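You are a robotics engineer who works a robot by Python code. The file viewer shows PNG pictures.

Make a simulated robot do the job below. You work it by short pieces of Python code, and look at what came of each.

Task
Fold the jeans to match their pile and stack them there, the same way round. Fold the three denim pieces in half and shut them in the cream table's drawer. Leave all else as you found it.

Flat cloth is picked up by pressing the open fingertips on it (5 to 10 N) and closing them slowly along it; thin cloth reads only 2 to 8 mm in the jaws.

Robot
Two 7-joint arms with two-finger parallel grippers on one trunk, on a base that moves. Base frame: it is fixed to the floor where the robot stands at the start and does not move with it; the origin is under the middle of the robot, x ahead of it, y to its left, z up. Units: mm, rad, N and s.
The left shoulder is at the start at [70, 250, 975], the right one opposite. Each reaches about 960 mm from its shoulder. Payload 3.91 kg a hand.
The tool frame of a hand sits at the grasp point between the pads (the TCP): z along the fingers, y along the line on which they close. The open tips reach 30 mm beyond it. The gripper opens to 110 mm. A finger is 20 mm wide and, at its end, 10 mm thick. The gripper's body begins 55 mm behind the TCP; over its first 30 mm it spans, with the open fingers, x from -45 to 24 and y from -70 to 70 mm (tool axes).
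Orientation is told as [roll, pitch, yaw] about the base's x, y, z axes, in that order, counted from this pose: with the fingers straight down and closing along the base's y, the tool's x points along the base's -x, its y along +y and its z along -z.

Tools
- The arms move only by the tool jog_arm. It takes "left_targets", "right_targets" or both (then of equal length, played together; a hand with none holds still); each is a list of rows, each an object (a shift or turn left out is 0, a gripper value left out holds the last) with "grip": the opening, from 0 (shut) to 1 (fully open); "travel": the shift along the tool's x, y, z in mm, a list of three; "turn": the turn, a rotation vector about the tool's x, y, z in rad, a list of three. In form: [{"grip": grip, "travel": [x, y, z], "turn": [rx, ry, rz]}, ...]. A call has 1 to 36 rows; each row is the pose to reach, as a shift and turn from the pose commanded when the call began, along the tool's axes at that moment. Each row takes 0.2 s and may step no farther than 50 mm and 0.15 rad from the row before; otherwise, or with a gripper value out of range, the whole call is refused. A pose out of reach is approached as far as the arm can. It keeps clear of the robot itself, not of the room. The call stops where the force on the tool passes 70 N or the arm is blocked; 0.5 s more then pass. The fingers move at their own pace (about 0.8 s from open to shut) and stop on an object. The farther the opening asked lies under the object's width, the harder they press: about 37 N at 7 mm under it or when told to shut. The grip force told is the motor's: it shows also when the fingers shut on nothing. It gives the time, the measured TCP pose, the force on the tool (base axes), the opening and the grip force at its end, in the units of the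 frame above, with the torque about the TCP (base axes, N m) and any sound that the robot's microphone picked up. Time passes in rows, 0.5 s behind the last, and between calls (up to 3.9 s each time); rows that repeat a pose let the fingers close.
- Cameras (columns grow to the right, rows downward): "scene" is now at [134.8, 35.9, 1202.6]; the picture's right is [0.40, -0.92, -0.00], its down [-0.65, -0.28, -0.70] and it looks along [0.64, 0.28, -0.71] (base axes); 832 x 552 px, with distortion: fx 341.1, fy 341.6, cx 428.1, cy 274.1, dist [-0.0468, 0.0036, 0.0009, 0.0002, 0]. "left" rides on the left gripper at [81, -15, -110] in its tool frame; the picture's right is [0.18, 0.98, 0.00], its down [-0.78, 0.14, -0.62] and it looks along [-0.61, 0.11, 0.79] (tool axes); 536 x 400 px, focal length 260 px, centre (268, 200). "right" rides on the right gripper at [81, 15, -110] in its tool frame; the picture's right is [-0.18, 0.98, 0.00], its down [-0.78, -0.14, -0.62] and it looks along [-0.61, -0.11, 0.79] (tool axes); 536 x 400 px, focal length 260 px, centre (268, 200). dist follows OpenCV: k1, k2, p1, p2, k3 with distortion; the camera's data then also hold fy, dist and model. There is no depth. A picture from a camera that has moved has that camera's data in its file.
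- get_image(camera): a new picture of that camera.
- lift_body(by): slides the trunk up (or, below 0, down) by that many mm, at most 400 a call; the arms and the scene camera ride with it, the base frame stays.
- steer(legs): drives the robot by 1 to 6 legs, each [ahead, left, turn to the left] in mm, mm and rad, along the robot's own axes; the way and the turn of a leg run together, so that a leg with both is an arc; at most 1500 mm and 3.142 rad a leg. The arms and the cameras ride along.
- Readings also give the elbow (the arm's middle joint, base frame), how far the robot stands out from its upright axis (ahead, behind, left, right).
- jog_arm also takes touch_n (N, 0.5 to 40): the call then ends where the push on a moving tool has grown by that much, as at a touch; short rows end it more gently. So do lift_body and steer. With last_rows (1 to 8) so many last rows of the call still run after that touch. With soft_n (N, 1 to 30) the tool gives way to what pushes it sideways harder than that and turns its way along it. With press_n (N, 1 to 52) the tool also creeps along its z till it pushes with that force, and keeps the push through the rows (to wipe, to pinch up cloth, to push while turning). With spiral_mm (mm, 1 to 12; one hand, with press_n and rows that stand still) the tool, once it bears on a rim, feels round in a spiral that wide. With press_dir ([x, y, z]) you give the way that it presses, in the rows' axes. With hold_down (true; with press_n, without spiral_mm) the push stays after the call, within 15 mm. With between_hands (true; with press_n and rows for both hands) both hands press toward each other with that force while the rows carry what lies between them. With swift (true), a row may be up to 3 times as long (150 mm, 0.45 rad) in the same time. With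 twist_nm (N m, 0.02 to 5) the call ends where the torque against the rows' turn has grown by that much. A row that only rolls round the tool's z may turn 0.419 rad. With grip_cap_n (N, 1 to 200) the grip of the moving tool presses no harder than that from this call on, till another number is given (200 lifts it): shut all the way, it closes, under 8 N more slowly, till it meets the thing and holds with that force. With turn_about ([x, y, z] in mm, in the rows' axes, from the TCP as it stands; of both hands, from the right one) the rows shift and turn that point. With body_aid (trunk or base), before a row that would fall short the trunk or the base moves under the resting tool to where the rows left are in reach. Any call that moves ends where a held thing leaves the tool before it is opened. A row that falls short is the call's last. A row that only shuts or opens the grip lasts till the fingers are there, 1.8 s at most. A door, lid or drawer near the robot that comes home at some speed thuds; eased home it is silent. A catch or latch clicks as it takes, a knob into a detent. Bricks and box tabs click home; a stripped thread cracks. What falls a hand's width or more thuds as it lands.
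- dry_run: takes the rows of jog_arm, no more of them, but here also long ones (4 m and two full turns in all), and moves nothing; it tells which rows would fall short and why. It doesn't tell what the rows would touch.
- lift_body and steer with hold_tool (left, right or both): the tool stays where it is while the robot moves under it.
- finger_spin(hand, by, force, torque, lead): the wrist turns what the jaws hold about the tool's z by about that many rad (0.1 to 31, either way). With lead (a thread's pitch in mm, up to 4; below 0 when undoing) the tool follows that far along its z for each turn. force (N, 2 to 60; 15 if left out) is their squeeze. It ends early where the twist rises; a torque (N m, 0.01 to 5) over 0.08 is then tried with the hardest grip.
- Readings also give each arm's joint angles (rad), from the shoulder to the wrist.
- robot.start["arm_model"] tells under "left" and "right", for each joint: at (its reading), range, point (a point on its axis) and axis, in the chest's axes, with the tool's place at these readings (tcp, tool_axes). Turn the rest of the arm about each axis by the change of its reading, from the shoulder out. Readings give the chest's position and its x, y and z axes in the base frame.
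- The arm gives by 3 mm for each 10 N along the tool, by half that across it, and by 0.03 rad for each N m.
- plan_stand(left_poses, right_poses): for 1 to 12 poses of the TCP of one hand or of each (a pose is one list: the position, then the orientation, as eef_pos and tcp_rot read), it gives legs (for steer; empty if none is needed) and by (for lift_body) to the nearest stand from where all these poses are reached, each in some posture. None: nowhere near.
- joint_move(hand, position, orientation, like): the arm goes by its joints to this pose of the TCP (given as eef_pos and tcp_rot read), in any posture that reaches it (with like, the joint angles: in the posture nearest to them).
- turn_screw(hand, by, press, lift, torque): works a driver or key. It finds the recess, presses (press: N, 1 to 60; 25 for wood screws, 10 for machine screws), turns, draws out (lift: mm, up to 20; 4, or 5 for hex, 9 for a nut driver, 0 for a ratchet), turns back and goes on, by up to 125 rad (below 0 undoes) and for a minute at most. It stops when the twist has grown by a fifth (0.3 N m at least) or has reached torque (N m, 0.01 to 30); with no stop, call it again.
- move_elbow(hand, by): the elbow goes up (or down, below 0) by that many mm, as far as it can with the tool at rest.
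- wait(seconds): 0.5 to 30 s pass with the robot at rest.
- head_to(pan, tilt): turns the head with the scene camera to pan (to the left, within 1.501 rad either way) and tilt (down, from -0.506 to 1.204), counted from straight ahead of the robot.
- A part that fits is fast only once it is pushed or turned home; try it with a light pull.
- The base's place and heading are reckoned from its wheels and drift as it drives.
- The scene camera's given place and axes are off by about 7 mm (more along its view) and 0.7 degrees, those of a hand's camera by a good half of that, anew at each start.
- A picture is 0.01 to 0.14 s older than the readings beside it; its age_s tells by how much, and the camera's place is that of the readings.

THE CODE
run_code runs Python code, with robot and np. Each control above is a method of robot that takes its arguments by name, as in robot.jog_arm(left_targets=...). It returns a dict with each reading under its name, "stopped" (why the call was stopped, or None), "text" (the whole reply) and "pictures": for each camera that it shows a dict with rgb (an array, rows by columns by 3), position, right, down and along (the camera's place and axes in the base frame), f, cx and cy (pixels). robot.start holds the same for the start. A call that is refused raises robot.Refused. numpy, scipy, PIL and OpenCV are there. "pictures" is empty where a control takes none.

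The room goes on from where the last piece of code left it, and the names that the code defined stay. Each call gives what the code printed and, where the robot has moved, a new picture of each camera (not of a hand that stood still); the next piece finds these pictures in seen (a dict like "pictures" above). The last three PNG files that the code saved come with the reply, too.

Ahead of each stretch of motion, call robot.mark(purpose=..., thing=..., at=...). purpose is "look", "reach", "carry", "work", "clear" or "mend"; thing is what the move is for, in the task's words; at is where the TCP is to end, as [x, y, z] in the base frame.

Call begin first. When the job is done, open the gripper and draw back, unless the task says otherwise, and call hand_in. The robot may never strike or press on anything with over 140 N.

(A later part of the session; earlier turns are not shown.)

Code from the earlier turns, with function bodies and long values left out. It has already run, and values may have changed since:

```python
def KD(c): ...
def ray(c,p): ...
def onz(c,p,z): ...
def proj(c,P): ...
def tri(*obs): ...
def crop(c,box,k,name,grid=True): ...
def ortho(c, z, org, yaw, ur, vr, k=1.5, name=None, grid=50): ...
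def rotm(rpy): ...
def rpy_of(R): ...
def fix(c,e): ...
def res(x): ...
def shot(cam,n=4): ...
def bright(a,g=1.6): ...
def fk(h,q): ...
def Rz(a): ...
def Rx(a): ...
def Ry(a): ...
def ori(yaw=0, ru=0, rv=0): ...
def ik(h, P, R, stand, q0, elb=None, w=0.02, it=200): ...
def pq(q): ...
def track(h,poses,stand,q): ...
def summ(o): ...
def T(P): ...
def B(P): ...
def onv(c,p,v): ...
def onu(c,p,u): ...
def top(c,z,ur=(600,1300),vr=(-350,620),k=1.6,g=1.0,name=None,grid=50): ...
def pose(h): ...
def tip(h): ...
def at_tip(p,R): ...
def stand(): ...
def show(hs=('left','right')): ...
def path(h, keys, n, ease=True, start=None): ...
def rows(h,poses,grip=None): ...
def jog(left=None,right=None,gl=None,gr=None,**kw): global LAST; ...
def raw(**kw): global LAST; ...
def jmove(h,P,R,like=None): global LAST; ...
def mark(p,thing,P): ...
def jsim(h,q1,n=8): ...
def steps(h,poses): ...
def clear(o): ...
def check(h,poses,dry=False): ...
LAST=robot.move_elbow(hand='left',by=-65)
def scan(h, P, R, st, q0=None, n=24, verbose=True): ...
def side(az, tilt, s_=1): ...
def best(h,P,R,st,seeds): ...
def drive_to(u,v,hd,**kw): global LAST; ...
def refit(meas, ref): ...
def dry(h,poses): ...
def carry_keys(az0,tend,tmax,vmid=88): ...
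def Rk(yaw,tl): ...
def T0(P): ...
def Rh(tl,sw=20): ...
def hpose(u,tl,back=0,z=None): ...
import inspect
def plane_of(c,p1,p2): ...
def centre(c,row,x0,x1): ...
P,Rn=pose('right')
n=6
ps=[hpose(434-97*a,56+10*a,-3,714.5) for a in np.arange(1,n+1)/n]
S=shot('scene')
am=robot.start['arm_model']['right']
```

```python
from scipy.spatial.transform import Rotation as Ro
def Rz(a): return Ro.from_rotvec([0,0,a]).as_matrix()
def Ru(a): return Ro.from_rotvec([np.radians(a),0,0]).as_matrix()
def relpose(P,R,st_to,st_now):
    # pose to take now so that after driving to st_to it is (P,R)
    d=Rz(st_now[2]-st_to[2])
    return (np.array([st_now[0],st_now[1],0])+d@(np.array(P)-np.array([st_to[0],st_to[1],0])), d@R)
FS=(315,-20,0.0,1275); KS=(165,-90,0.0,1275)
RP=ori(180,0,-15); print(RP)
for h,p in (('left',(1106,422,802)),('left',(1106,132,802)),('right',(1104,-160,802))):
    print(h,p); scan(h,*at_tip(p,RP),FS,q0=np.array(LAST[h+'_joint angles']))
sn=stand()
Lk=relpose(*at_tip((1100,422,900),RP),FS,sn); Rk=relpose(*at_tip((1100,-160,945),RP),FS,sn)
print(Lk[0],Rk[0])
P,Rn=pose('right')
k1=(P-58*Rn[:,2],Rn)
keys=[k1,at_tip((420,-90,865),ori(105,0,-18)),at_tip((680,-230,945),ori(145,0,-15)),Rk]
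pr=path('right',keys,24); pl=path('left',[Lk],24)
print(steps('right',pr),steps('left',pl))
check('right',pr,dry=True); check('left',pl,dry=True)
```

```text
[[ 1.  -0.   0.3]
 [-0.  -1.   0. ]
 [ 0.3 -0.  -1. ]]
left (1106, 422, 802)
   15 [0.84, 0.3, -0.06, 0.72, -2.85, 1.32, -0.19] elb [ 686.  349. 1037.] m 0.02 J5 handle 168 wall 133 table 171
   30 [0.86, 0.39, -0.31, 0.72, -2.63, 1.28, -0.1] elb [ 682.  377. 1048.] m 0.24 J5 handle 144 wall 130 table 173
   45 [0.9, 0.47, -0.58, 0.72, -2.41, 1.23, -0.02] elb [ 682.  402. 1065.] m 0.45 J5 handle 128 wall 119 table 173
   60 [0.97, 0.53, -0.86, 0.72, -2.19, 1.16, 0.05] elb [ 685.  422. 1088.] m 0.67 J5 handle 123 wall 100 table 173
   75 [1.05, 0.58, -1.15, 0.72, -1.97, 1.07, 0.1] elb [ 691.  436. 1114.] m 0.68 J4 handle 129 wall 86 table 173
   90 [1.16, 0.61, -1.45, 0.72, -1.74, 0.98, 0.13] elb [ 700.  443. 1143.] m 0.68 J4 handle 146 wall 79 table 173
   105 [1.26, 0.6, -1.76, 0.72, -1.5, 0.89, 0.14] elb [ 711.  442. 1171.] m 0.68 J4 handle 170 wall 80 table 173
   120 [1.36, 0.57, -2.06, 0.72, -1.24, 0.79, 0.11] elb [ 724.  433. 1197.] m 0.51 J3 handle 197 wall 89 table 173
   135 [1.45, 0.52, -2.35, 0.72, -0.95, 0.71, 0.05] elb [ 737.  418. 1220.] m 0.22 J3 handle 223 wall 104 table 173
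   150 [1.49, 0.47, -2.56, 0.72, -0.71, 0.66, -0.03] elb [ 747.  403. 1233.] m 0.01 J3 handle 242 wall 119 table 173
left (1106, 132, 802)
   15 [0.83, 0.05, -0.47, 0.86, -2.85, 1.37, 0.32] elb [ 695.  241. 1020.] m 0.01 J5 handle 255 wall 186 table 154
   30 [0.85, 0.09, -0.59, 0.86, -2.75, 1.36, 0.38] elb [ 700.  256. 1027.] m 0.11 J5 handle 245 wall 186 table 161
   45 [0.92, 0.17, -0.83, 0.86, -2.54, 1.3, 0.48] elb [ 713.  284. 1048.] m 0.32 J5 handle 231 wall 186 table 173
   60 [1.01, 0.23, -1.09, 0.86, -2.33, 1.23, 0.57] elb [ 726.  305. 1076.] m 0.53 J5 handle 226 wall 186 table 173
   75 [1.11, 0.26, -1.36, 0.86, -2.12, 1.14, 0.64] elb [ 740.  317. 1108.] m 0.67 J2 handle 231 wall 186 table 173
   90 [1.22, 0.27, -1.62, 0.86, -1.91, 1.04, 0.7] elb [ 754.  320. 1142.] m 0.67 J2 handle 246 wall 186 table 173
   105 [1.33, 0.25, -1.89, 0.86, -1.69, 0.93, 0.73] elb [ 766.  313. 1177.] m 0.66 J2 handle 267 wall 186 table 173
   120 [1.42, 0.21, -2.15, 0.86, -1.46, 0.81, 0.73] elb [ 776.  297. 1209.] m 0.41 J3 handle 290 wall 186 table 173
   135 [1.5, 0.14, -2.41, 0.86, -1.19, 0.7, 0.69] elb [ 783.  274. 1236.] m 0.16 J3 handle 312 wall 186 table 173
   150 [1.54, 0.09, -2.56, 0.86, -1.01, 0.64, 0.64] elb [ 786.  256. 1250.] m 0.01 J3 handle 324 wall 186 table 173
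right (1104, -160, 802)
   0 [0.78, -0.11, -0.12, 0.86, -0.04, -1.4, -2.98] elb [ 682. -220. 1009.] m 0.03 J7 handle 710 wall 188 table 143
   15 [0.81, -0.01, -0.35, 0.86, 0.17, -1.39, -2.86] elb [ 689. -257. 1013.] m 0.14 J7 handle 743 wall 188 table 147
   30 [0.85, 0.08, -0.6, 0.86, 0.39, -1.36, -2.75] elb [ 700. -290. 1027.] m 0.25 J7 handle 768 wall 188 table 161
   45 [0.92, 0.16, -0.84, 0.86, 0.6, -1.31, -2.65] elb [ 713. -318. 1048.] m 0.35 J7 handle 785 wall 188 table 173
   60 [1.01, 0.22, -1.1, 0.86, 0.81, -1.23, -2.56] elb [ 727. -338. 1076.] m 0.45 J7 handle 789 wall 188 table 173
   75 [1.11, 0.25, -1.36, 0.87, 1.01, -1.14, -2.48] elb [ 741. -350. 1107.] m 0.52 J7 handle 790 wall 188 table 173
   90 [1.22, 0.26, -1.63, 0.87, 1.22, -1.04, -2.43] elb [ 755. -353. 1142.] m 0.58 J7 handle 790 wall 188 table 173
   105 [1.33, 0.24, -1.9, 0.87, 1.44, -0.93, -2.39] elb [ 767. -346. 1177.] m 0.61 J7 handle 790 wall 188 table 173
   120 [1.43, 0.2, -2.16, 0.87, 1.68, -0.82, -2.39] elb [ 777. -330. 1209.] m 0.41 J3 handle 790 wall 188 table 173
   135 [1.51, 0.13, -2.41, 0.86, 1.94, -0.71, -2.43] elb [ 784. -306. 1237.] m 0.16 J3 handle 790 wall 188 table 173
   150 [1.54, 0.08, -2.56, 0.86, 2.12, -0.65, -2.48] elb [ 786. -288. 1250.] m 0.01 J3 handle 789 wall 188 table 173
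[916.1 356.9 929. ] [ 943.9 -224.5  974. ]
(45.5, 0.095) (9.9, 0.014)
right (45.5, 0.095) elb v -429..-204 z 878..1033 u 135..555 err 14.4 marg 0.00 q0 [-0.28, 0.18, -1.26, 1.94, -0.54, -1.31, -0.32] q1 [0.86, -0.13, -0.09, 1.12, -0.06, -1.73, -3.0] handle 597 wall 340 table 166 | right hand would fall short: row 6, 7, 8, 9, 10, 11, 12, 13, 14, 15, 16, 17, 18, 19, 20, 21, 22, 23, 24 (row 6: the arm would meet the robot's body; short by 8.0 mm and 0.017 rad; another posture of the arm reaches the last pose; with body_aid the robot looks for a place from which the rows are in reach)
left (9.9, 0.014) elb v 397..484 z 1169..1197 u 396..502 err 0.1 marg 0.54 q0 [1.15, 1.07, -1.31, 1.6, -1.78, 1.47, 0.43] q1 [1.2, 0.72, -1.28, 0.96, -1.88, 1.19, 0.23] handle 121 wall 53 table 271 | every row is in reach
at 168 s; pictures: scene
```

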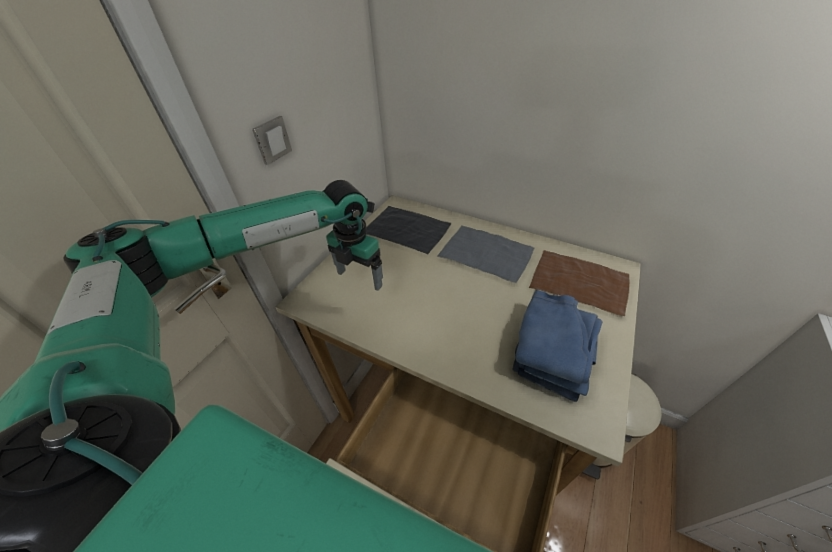

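```python
for keys in ([ (P-45*Rn[:,2],Rn),at_tip((345,-120,810),ori(100,12,-15)),at_tip((480,-300,890),ori(120,10,-15)),at_tip((720,-320,945),ori(150,0,-15)),Rk],
             [ (P-45*Rn[:,2],Rn),at_tip((350,-90,815),ori(100,12,-10)),at_tip((520,-230,880),ori(120,15,-10)),at_tip((740,-280,945),ori(150,5,-15)),Rk]):
    pr=path('right',keys,28)
    check('right',pr,dry=True)
    print(np.round([p[0]+30*p[1][:,2] for p in pr[::2]]).tolist())
scan('right',*Rk,sn,q0=np.array(LAST['right_joint angles']))
```

```text
right (43.8, 0.091) elb v -530..-208 z 891..1033 u 24..555 err 50.8 marg 0.00 q0 [-0.28, 0.17, -1.26, 1.93, -0.53, -1.31, -0.32] q1 [0.86, -0.14, -0.09, 1.12, -0.06, -1.73, -3.0] handle 600 wall 340 table 158 | right hand would fall short: row 8, 9, 10, 11, 12, 13, 14, 15, 16, 17, 18, 19, 20, 21, 22, 23, 24, 25, 26, 27, 28 (row 8: the arm would meet the robot's body; short by 11.0 mm and 0.017 rad; another posture of the arm reaches the last pose; with body_aid the robot looks for a place from which the rows are in reach)
[[334.0, -7.0, 715.0], [326.0, -24.0, 750.0], [333.0, -70.0, 784.0], [348.0, -128.0, 815.0], [378.0, -195.0, 843.0], [425.0, -264.0, 868.0], [481.0, -300.0, 891.0], [552.0, -310.0, 914.0], [635.0, -316.0, 935.0], [714.0, -320.0, 945.0], [782.0, -311.0, 945.0], [843.0, -288.0, 945.0], [894.0, -261.0, 945.0], [936.0, -235.0, 945.0]]
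right (39.2, 0.093) elb v -576..-421 z 891..1103 u 140..598 err 0.1 marg 0.03 q0 [-0.27, 0.17, -1.26, 1.93, -0.53, -1.3, -0.32] q1 [1.08, 0.27, -0.92, 1.12, 0.76, -1.55, -2.53] handle 600 wall 340 table 253 | right hand would fall short: row 8, 9, 10, 11, 12, 13, 14, 15, 16, 17, 18, 19, 20, 21, 22, 23, 24, 25, 26, 27, 28 (row 8: the arm would meet the robot's body; short by 30.0 mm and 0.052 rad; another posture of the arm reaches the last pose; with body_aid the robot looks for a place from which the rows are in reach)
[[335.0, -7.0, 713.0], [326.0, -21.0, 748.0], [335.0, -55.0, 788.0], [355.0, -98.0, 820.0], [395.0, -145.0, 842.0], [451.0, -193.0, 860.0], [515.0, -228.0, 878.0], [581.0, -251.0, 903.0], [653.0, -270.0, 929.0], [723.0, -279.0, 944.0], [787.0, -277.0, 945.0], [845.0, -266.0, 945.0], [895.0, -249.0, 945.0], [935.0, -232.0, 945.0]]
   0 [0.86, -0.12, -0.11, 1.12, -0.04, -1.73, -2.99] elb [ 556. -300. 1033.] m 0.01 J7 handle 771 wall 340 table 179
   15 [0.89, 0.01, -0.33, 1.12, 0.2, -1.72, -2.84] elb [ 567. -347. 1039.] m 0.16 J7 handle 797 wall 340 table 184
   30 [0.94, 0.13, -0.56, 1.12, 0.43, -1.67, -2.71] elb [ 580. -390. 1057.] m 0.29 J7 handle 807 wall 340 table 206
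   45 [1.03, 0.23, -0.8, 1.12, 0.66, -1.6, -2.58] elb [ 593. -427. 1087.] m 0.41 J6 handle 807 wall 340 table 243
   60 [1.14, 0.31, -1.06, 1.12, 0.88, -1.5, -2.48] elb [ 605. -455. 1125.] m 0.51 J6 handle 807 wall 340 table 282
   75 [1.27, 0.36, -1.32, 1.12, 1.08, -1.38, -2.4] elb [ 616. -471. 1169.] m 0.60 J7 handle 807 wall 340 table 310
   90 [1.41, 0.37, -1.6, 1.12, 1.29, -1.24, -2.35] elb [ 625. -476. 1216.] m 0.66 J7 handle 807 wall 340 table 316
   105 [1.55, 0.35, -1.88, 1.12, 1.5, -1.1, -2.32] elb [ 632. -468. 1264.] m 0.68 J7 handle 807 wall 340 table 316
   120 [1.68, 0.29, -2.14, 1.12, 1.72, -0.96, -2.32] elb [ 635. -448. 1309.] m 0.42 J3 handle 807 wall 340 table 316
   135 [1.79, 0.21, -2.39, 1.12, 1.97, -0.82, -2.37] elb [ 635. -418. 1347.] m 0.17 J3 handle 807 wall 340 table 316
   150 [1.84, 0.14, -2.56, 1.12, 2.17, -0.74, -2.44] elb [ 634. -392. 1368.] m 0.01 J3 handle 807 wall 340 table 316
at 168 s; pictures: scene
```

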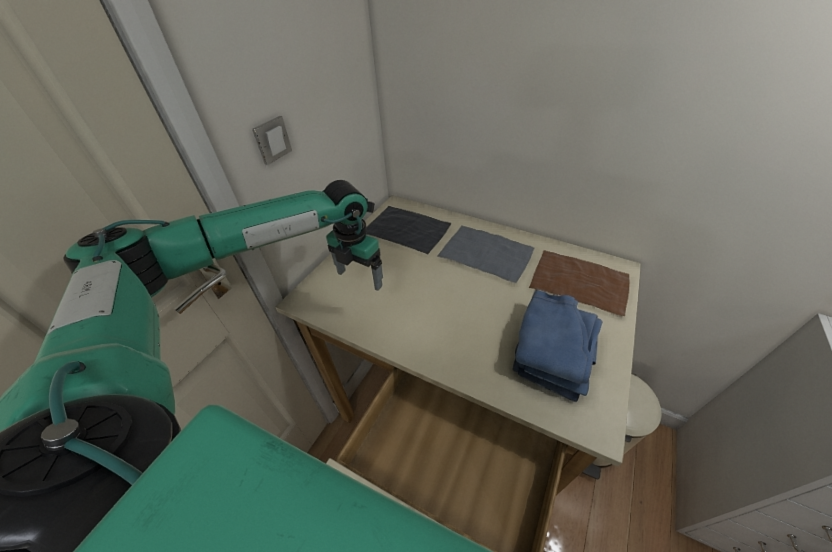

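```python
print(np.round(Rn,2), np.round(ori(95,15,-22),2))
for keys in ([ at_tip((332,-12,738),ori(96,14,-12)),at_tip((342,-30,790),ori(98,12,6)),at_tip((430,-90,825),ori(108,12,4)),at_tip((560,-200,870),ori(125,14,-6)),at_tip((740,-265,942),ori(150,5,-15)),Rk],):
    pr=path('right',keys,28)
    check('right',pr,dry=True)
    print(np.round([p[0]+30*p[1][:,2] for p in pr]).tolist())
```

```text
[[ 0.1 -0.9  0.4]
 [-1.  -0.   0.3]
 [-0.2 -0.4 -0.9]] [[ 0.2 -0.9  0.4]
 [-1.  -0.1  0.3]
 [-0.2 -0.4 -0.9]]
right (38.8, 0.107) elb v -538..-372 z 876..1095 u 156..595 err 0.1 marg 0.05 q0 [-0.25, 0.16, -1.24, 1.93, -0.44, -1.34, -0.38] q1 [1.05, 0.25, -0.86, 1.12, 0.71, -1.58, -2.56] handle 578 wall 340 table 224 | every row is in reach
[[339.0, -6.0, 710.0], [335.0, -9.0, 725.0], [332.0, -13.0, 741.0], [332.0, -17.0, 759.0], [337.0, -24.0, 778.0], [345.0, -32.0, 793.0], [365.0, -46.0, 804.0], [393.0, -65.0, 814.0], [424.0, -85.0, 823.0], [450.0, -107.0, 832.0], [477.0, -132.0, 841.0], [503.0, -157.0, 850.0], [530.0, -181.0, 859.0], [560.0, -200.0, 870.0], [591.0, -217.0, 883.0], [623.0, -233.0, 900.0], [656.0, -247.0, 917.0], [689.0, -258.0, 931.0], [722.0, -264.0, 940.0], [754.0, -265.0, 942.0], [784.0, -264.0, 943.0], [814.0, -261.0, 944.0], [842.0, -257.0, 944.0], [868.0, -252.0, 945.0], [893.0, -245.0, 945.0], [915.0, -238.0, 945.0], [935.0, -231.0, 945.0], [952.0, -224.0, 945.0]]
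at 168 s; pictures: scene
```

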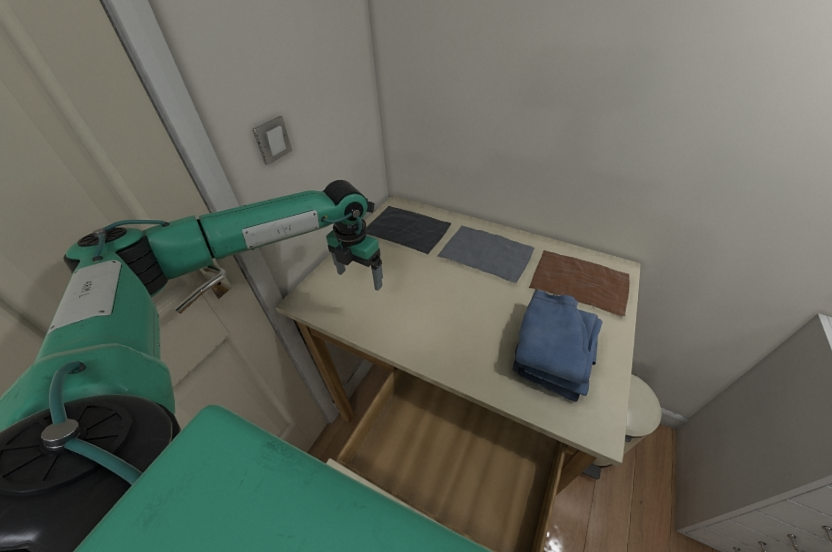

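```python
mark('clear',"cream table's drawer",pr[5][0])
raw(right_targets=[dict(grip=28/110)])
mark('reach','denim pieces',Rk[0])
P,Rn=pose('right')
keys=[ at_tip((331,-12,738),ori(96,14,-12)),at_tip((340,-30,793),ori(98,12,6)),at_tip((430,-90,828),ori(108,12,4)),at_tip((560,-200,872),ori(125,14,-6)),at_tip((740,-265,944),ori(150,5,-15)),Rk]
pr=path('right',keys,27); pl=path('left',[Lk],27)
print(steps('right',pr)); d=dry('right',pr); print(d)
if 'every row' in d:
    jog(left=pl,right=pr,gl=list(np.linspace(98,60,27)),gr=[28]*8+list(np.linspace(32,60,8))+[60]*11)
```

```text
t 169.1 stopped: None
right tcp [334.1 -11.7 724.1] tip [345.9  -3.8 697.7] z [0.39, 0.26, -0.88] F [-0.1 -0.2  0.2] w 27.6 gf 0.1 elb [ 156.7 -419.2  887.9] q [-0.25, 0.16, -1.25, 1.87, -0.51, -1.26, -0.32]
["right joints allow a turn about the tool's z of: [0.873, -4.189]"]
(40.6, 0.113)
every row is in reach
t 175.7 stopped: None
left tcp [915.5 357.4 929.4] tip [923.3 357.8 900.4] z [0.26, 0.01, -0.97] F [ 0.2  0.  -0.1] w 61.2 gf 0.1 elb [ 496.5  400.4 1166. ] q [1.19, 0.74, -1.27, 0.99, -1.89, 1.19, 0.24]
right tcp [ 934.2 -243.4  959.7] tip [ 941.5 -242.4  930.6] z [0.24, 0.03, -0.97] F [-0.1 -0.1 -0.2] w 59.6 gf 0.1 elb [ 586.5 -464.1 1090.1] q [1.03, 0.32, -0.91, 1.18, 0.78, -1.54, -2.5]
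["left joints allow a turn about the tool's z of: [3.142, -2.793]", "right joints allow a turn about the tool's z of: [5.236, -0.524]"]
at 176 s; pictures: scene, right, left
```

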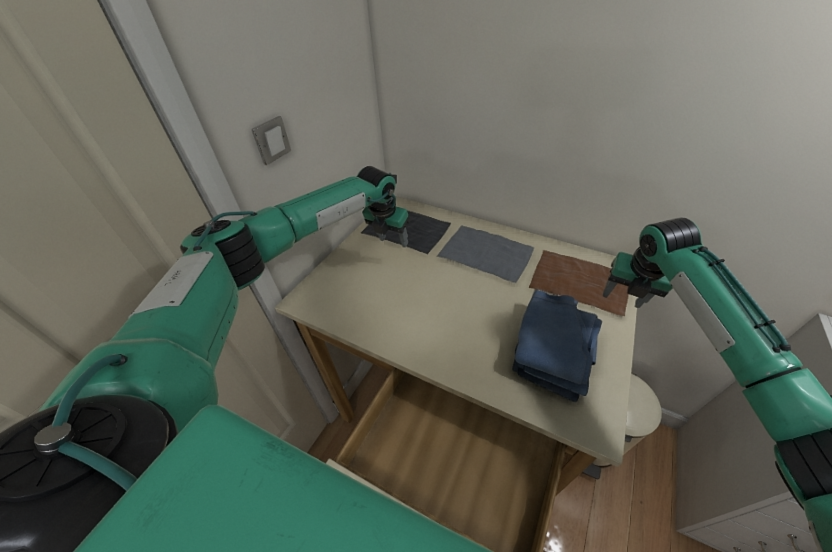

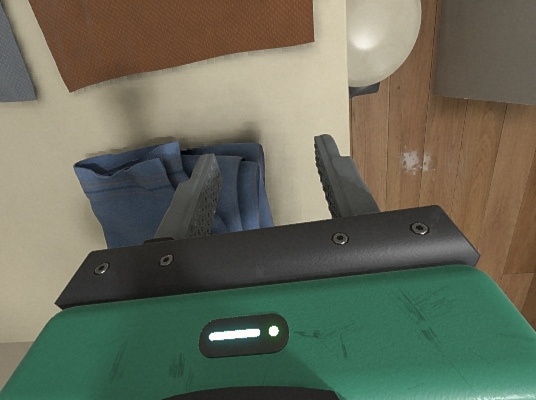

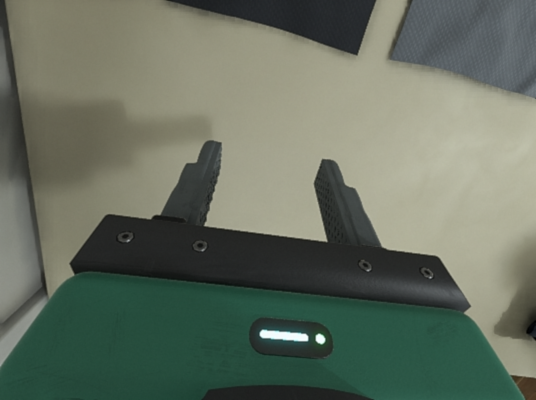

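```python
print(stand())
mark('reach','denim pieces',at_tip((1100,422,900),RP)[0])
drive_to(315,-22,0.0)
print(stand())
S=shot('scene'); L12=shot('left'); R12=shot('right')
top(S,800,name='t1.png',g=1.5)
```

```text
(np.float64(162.76943765491893), np.float64(-122.80676473184378), np.float64(0.0479080813021463), np.float64(1275.4))
stand [310.34, -25.79, -0.01, 1275.4] None
(np.float64(310.34342043962926), np.float64(-25.79023601038762), np.float64(-0.00611031983878596), np.float64(1275.4))
at 178 s; pictures: scene, right, left, t1.png
```

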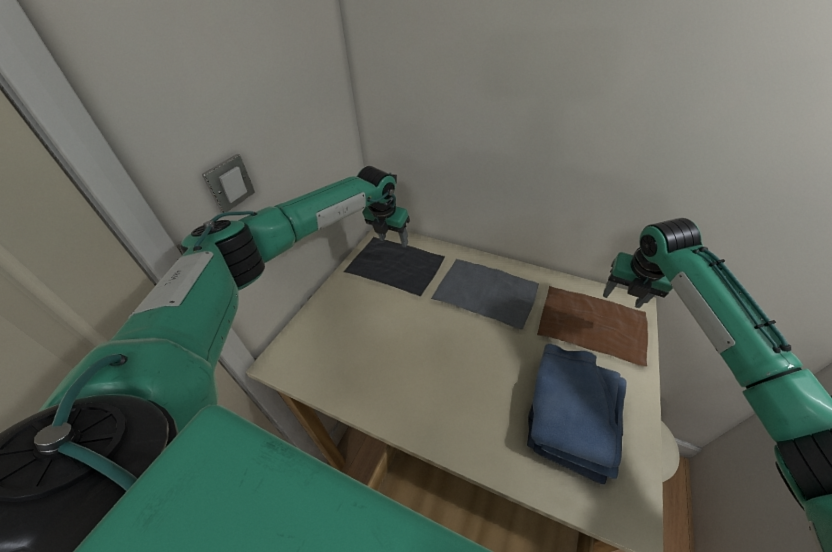

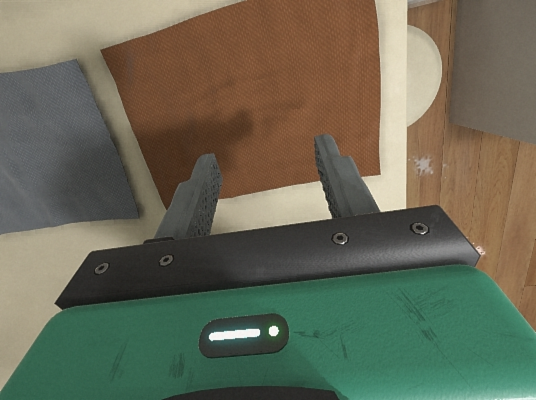

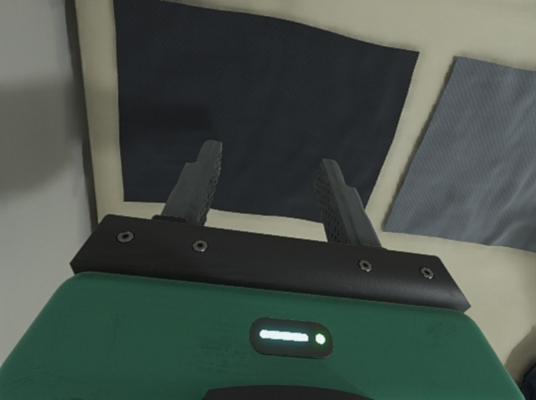

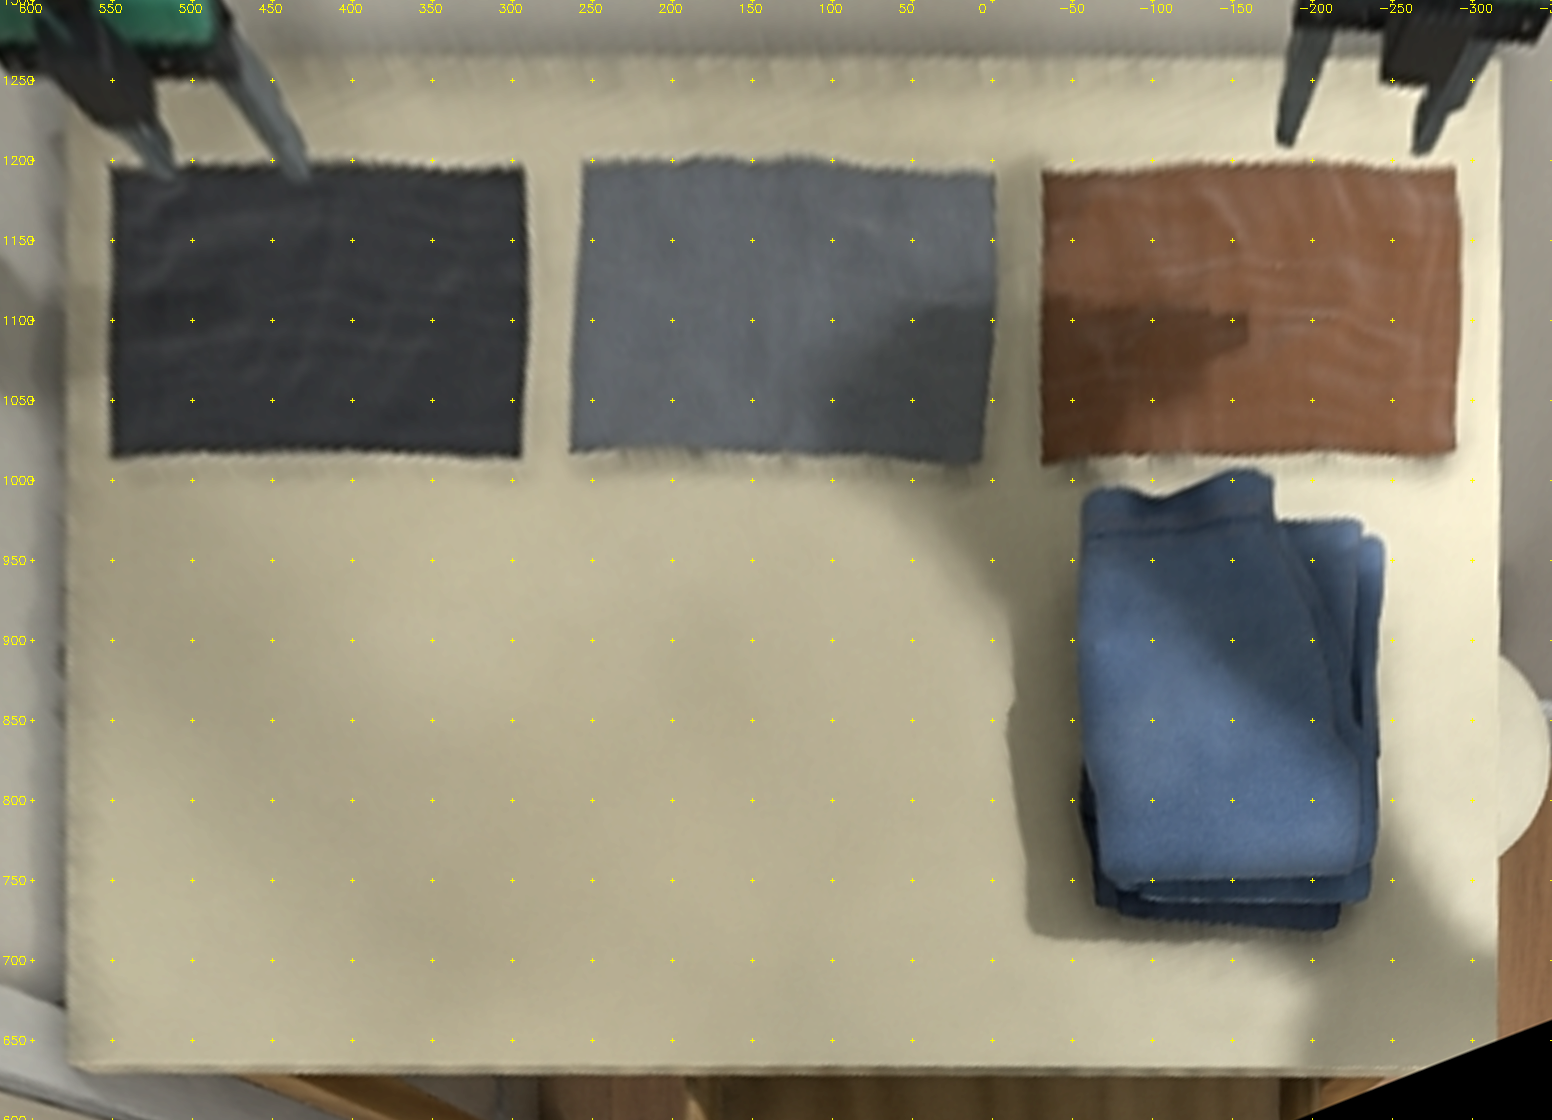

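```python
top(L12,803,(980,1240),(200,620),2.4,1.8,'t1.png')
top(R12,803,(980,1240),(-340,80),2.4,1.2,'t2.png')
for c,pts in ((L12,[(419,52),(123,201),(454,56),(384,231)]),(R12,[(100,50),(381,175),(77,59),(138,218)])):
    print([T(onz(c,p,803)).round(1).tolist() for p in pts])
show()
```

```text
[[1185.3, 290.8, 803.0], [1005.0, 549.1, 803.0], [1187.6, 258.0, 803.0], [1007.5, 261.8, 803.0]]
[[1188.6, -31.4, 803.0], [1009.8, -293.2, 803.0], [1186.3, -4.1, 803.0], [1004.6, 7.5, 803.0]]
t 177.9 stopped: None
left tcp [1087.7  413.2  930. ] tip [1095.5  413.2  901. ] z [0.26, -0.0, -0.97] F [-0.1 -0.3 -0.3] w 61.2 gf 0.1 elb [ 672.8  478.2 1167. ] q [1.19, 0.74, -1.27, 0.99, -1.89, 1.19, 0.24]
right tcp [1074.  -188.1  959.6] tip [1081.4 -187.6  930.5] z [0.24, 0.02, -0.97] F [-0.2 -0.3  0.1] w 59.6 gf 0.0 elb [ 714.  -389.5 1088.8] q [1.03, 0.32, -0.91, 1.18, 0.78, -1.54, -2.5]
at 178 s; pictures: t1.png, t2.png
```

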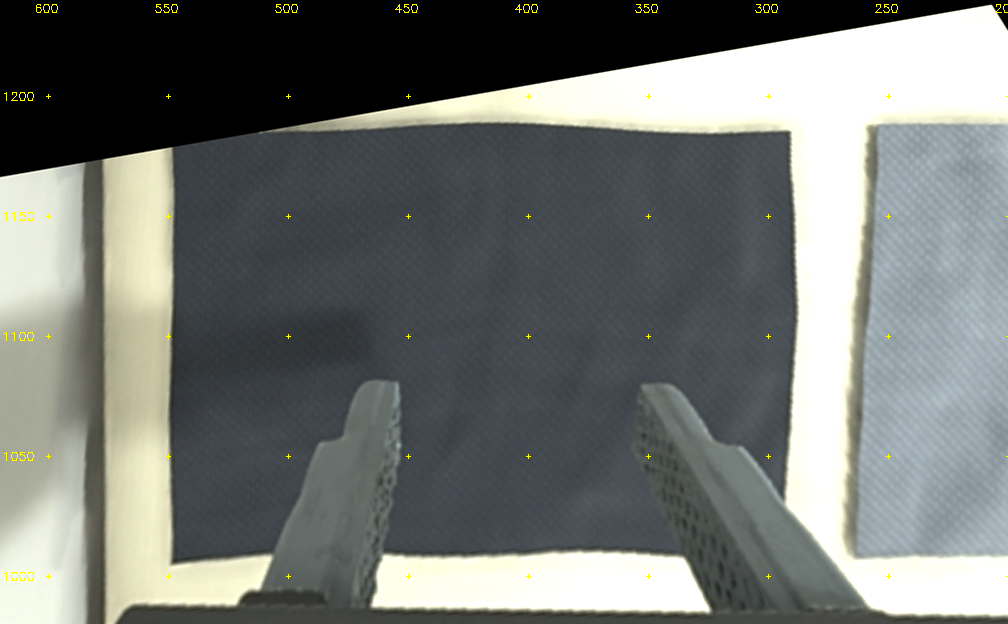

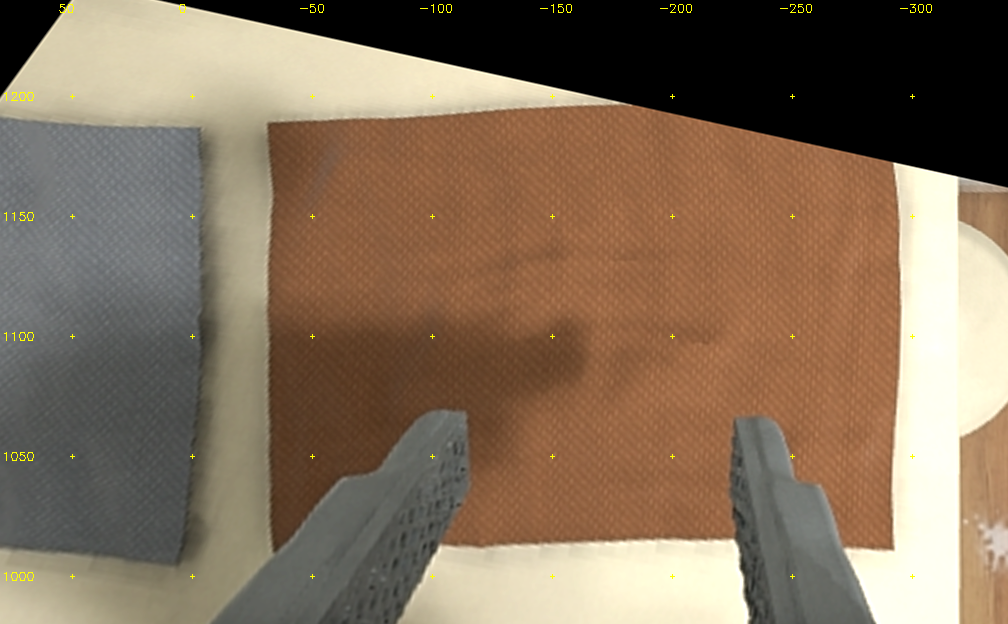

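```python
tgt=at_tip((1102,419.3,813),RP)
mark('reach','black denim piece',tgt[0])
pl=path('left',[tgt],6)
print(dry('left',pl))
jog(left=pl,gl=60)
print('torque',LAST['left_ft_torque'])
t0=np.array(LAST['left_ft_torque'])
raw(left_targets=[{}]*6,press_n=8)
print('torque',LAST['left_ft_torque'], Rz(-0.3096)@(np.array(LAST['left_ft_torque'])-t0))
print(np.round(pose('left')[1],3).tolist())
```

```text
every row is in reach
t 180.1 stopped: None
left tcp [1095.   418.2  842.4] tip [1102.7  418.3  813.4] z [0.26, 0.0, -0.97] F [0.2 0.2 0.5] w 61.2 gf 0.0 elb [ 685.4  442.8 1130. ] q [1.1, 0.63, -1.27, 0.77, -1.88, 1.05, 0.14]
["left joints allow a turn about the tool's z of: [3.142, -2.967]"]
torque [-0.02, 0.03, 0.01]
t 181.5 stopped: None
left tcp [1097.8  417.9  836.8] tip [1105.5  417.8  807.8] z [0.26, -0.0, -0.97] F [-1.7 -0.1  8.7] w 58.2 gf 0.6 elb [ 689.9  433.8 1127.1] q [1.1, 0.6, -1.27, 0.71, -1.87, 1.04, 0.1]
["left joints allow a turn about the tool's z of: [2.967, -2.967]"]
torque [-0.06, 0.12, 0.0] [-0.   0.1 -0. ]
[[0.966, -0.004, 0.257], [-0.003, -1.0, -0.003], [0.257, 0.002, -0.966]]
at 182 s; pictures: scene, left
```

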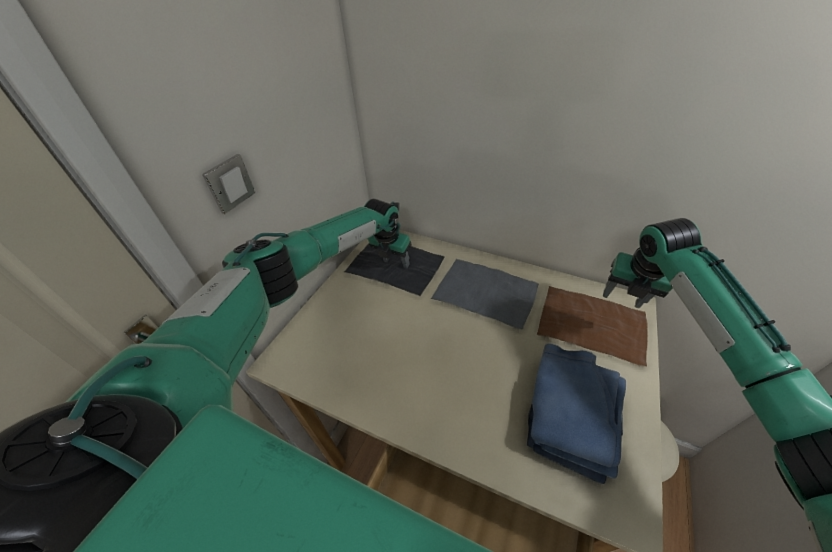

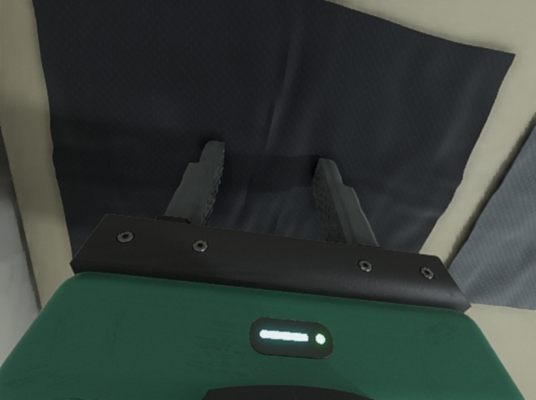

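```python
L13=shot('left')
print([T(onz(L13,p,803)).round(1).tolist() for p in [(515,55),(52,150),(466,172),(213,142),(327,160)]])
mark('work','black denim piece',pose('left')[0])
raw(left_targets=[dict(grip=x/110) for x in (50,40,30,20,10,0,0)],press_n=8)
L14=shot('left'); S=shot('scene')
crop(bright(L14['rgb'],2.2),(0,0,536,300),2,'l.png',grid=False)
crop(bright(S['rgb'],2.0),(320,200,480,320),6,'s.png',grid=False)
```

```text
[[1184.5, 290.7, 803.0], [1088.2, 549.2, 803.0], [1115.0, 286.6, 803.0], [1108.2, 455.1, 803.0], [1108.2, 382.4, 803.0]]
t 188.9 stopped: None
left tcp [1099.1  418.2  836.9] tip [1106.9  418.2  807.9] z [0.26, 0.0, -0.97] F [-0.9  0.3  8.5] w 2.6 gf 20.6 elb [ 689.9  433.8 1127.1] q [1.1, 0.6, -1.27, 0.72, -1.88, 1.03, 0.11]
["left joints allow a turn about the tool's z of: [2.967, -2.967]"]
at 189 s; pictures: scene, left, l.png, s.png
```

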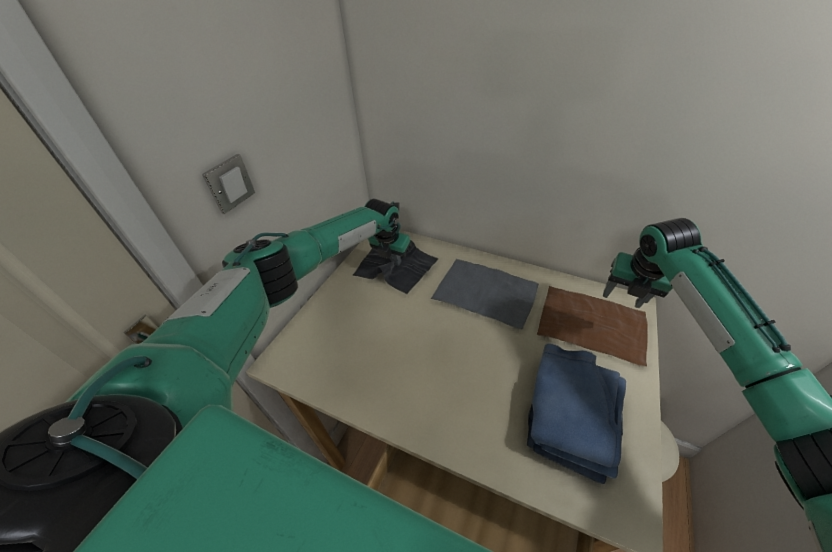

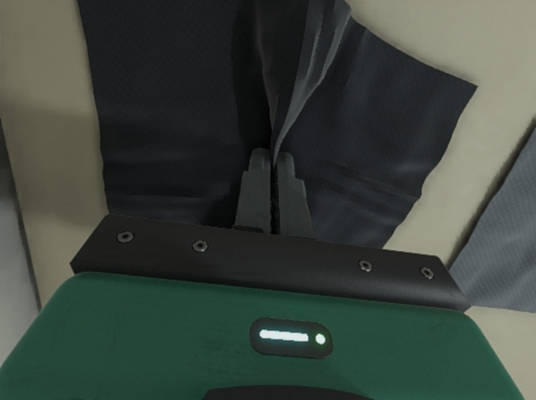

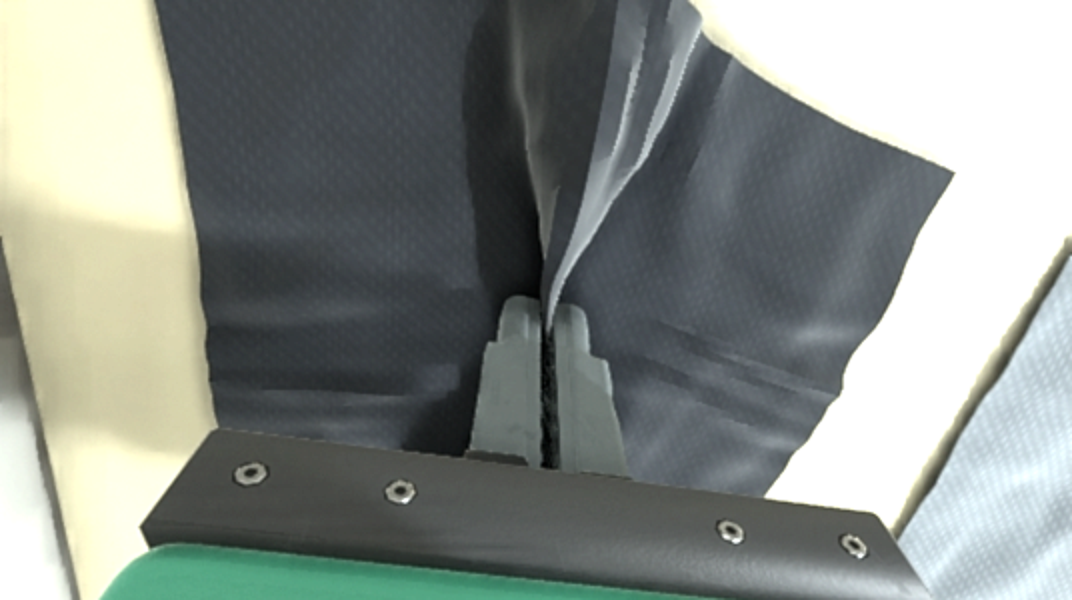

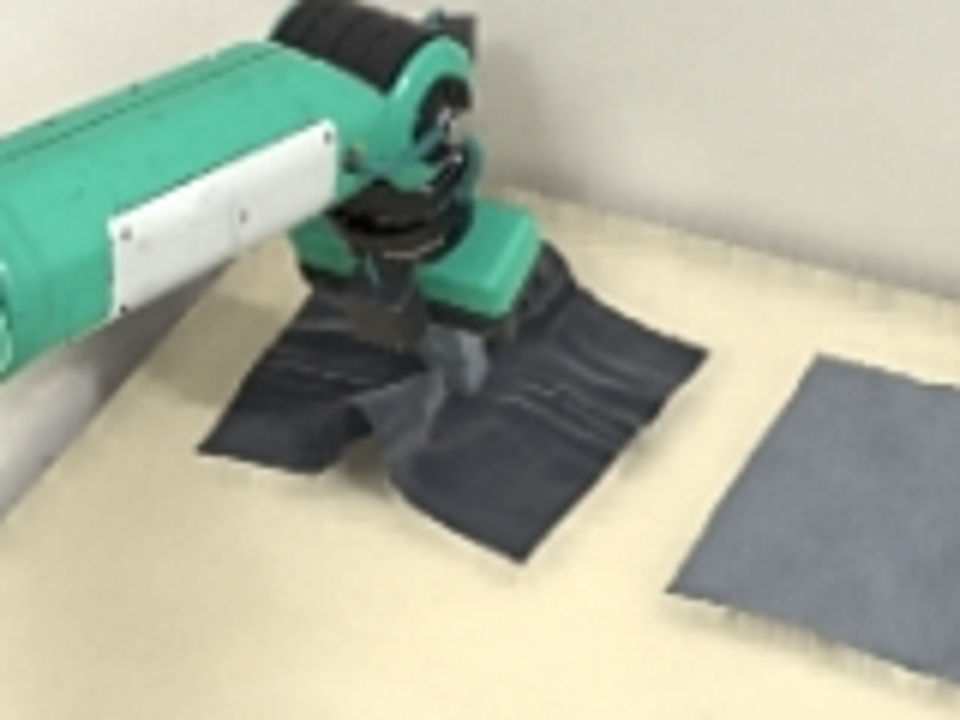

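```python
print([T(onz(L14,p,803)).round(1).tolist() for p in [(476,87),(102,150),(80,2),(421,196)]])
tgt=at_tip((1085,412,955),RP)
mark('work','black denim piece',tgt[0])
pl=path('left',[at_tip((1106,418,860),RP),tgt],10)
print(dry('left',pl))
jog(left=pl)
L15=shot('left'); S=shot('scene')
crop(bright(L15['rgb'],2.2),(0,0,536,300),2,'l.png',grid=False)
crop(bright(S['rgb'],2.0),(320,170,480,300),6,'s.png',grid=False)
```

```text
[[1166.4, 305.9, 803.0], [1093.7, 521.0, 803.0], [1167.8, 526.6, 803.0], [1095.3, 311.3, 803.0]]
every row is in reach
t 191.8 stopped: None
left tcp [1076.3  412.9  979.6] tip [1083.8  412.8  950.6] z [0.25, -0.0, -0.97] F [ 0.  -0.3  0.1] w 2.6 gf 19.2 elb [ 662.5  496.2 1187. ] q [1.24, 0.8, -1.26, 1.11, -1.88, 1.28, 0.29]
["left joints allow a turn about the tool's z of: [3.316, -2.793]"]
at 193 s; pictures: scene, left, l.png, s.png
```

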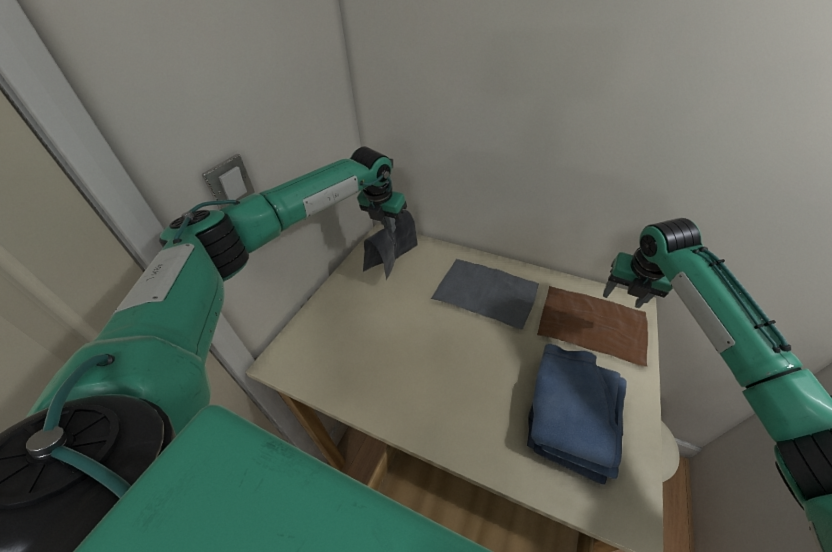

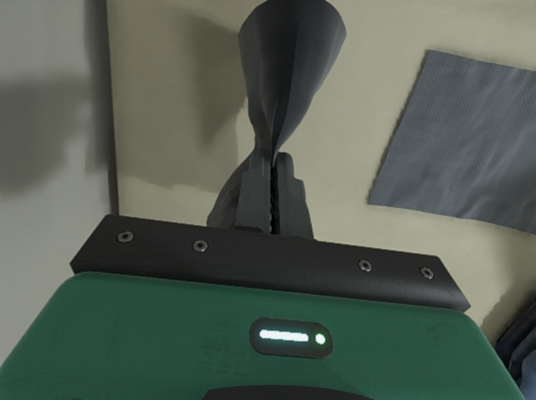

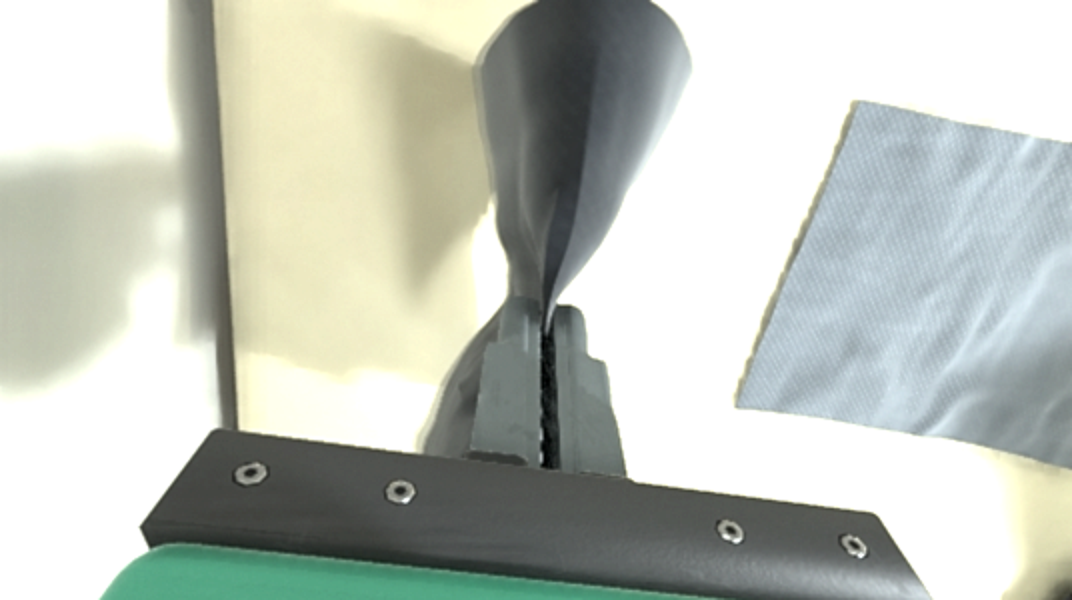

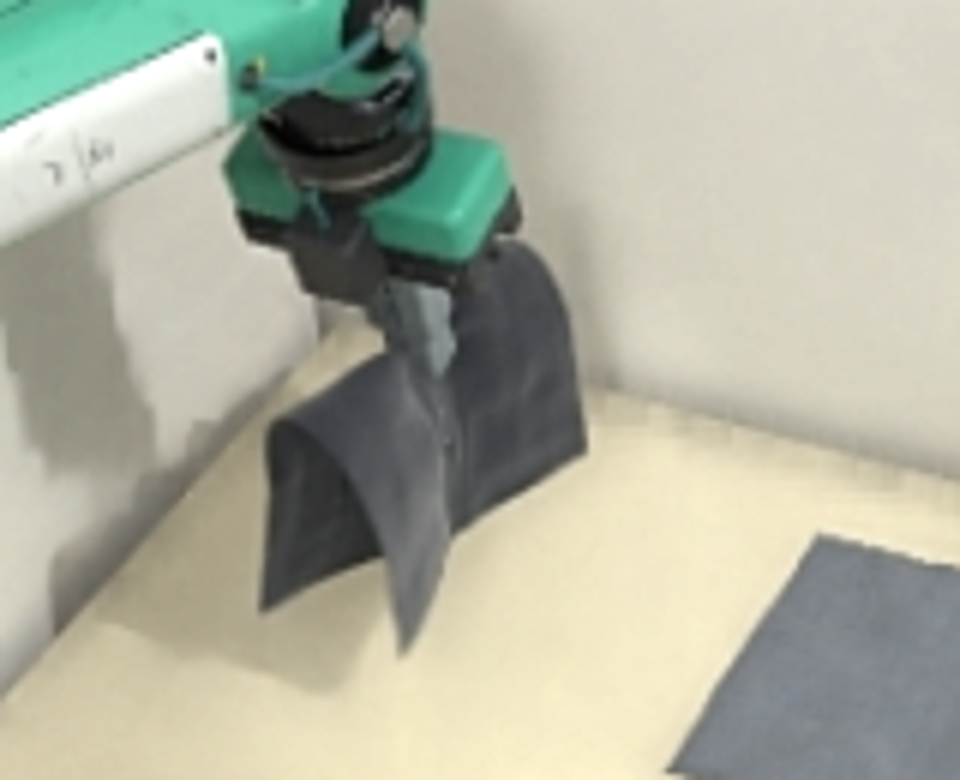

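```python
tgt=at_tip((1103,-162.7,813),RP)
mark('reach','brown denim piece',tgt[0])
pr=path('right',[at_tip((1100,-166,870),RP),tgt],7)
print(dry('right',pr))
jog(right=pr,gr=60)
t0=np.array(LAST['right_ft_torque'])
R13=shot('right')
raw(right_targets=[{}]*6,press_n=8)
print('torque',(Rz(-0.3096)@(np.array(LAST['right_ft_torque'])-t0)).round(3).tolist())
print(np.round(pose('right')[1],3).tolist())
R14=shot('right')
top(R14,803,(1020,1220),(-330,10),2.6,1.2,'t2.png')
```

```text
every row is in reach
t 195.5 stopped: None
right tcp [1095.6 -163.5  842.1] tip [1103.3 -163.6  813.1] z [0.26, -0.0, -0.97] F [-0.2 -0.4  0.3] w 59.6 gf 0.1 elb [ 714.2 -333.8 1065.1] q [0.98, 0.18, -0.97, 0.87, 0.71, -1.28, -2.6]
["right joints allow a turn about the tool's z of: [6.109, -0.524]"]
t 196.9 stopped: None
right tcp [1097.9 -163.5  835.4] tip [1105.5 -163.6  806.4] z [0.26, -0.0, -0.97] F [-2.2 -1.   8.8] w 59.6 gf 0.0 elb [ 716.4 -327.  1066.1] q [0.99, 0.17, -0.97, 0.82, 0.7, -1.26, -2.61]
["right joints allow a turn about the tool's z of: [6.109, -0.349]"]
torque [-0.163, 0.115, -0.03]
[[0.967, -0.003, 0.255], [-0.002, -1.0, -0.004], [0.255, 0.003, -0.967]]
at 197 s; pictures: scene, right, t2.png
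```

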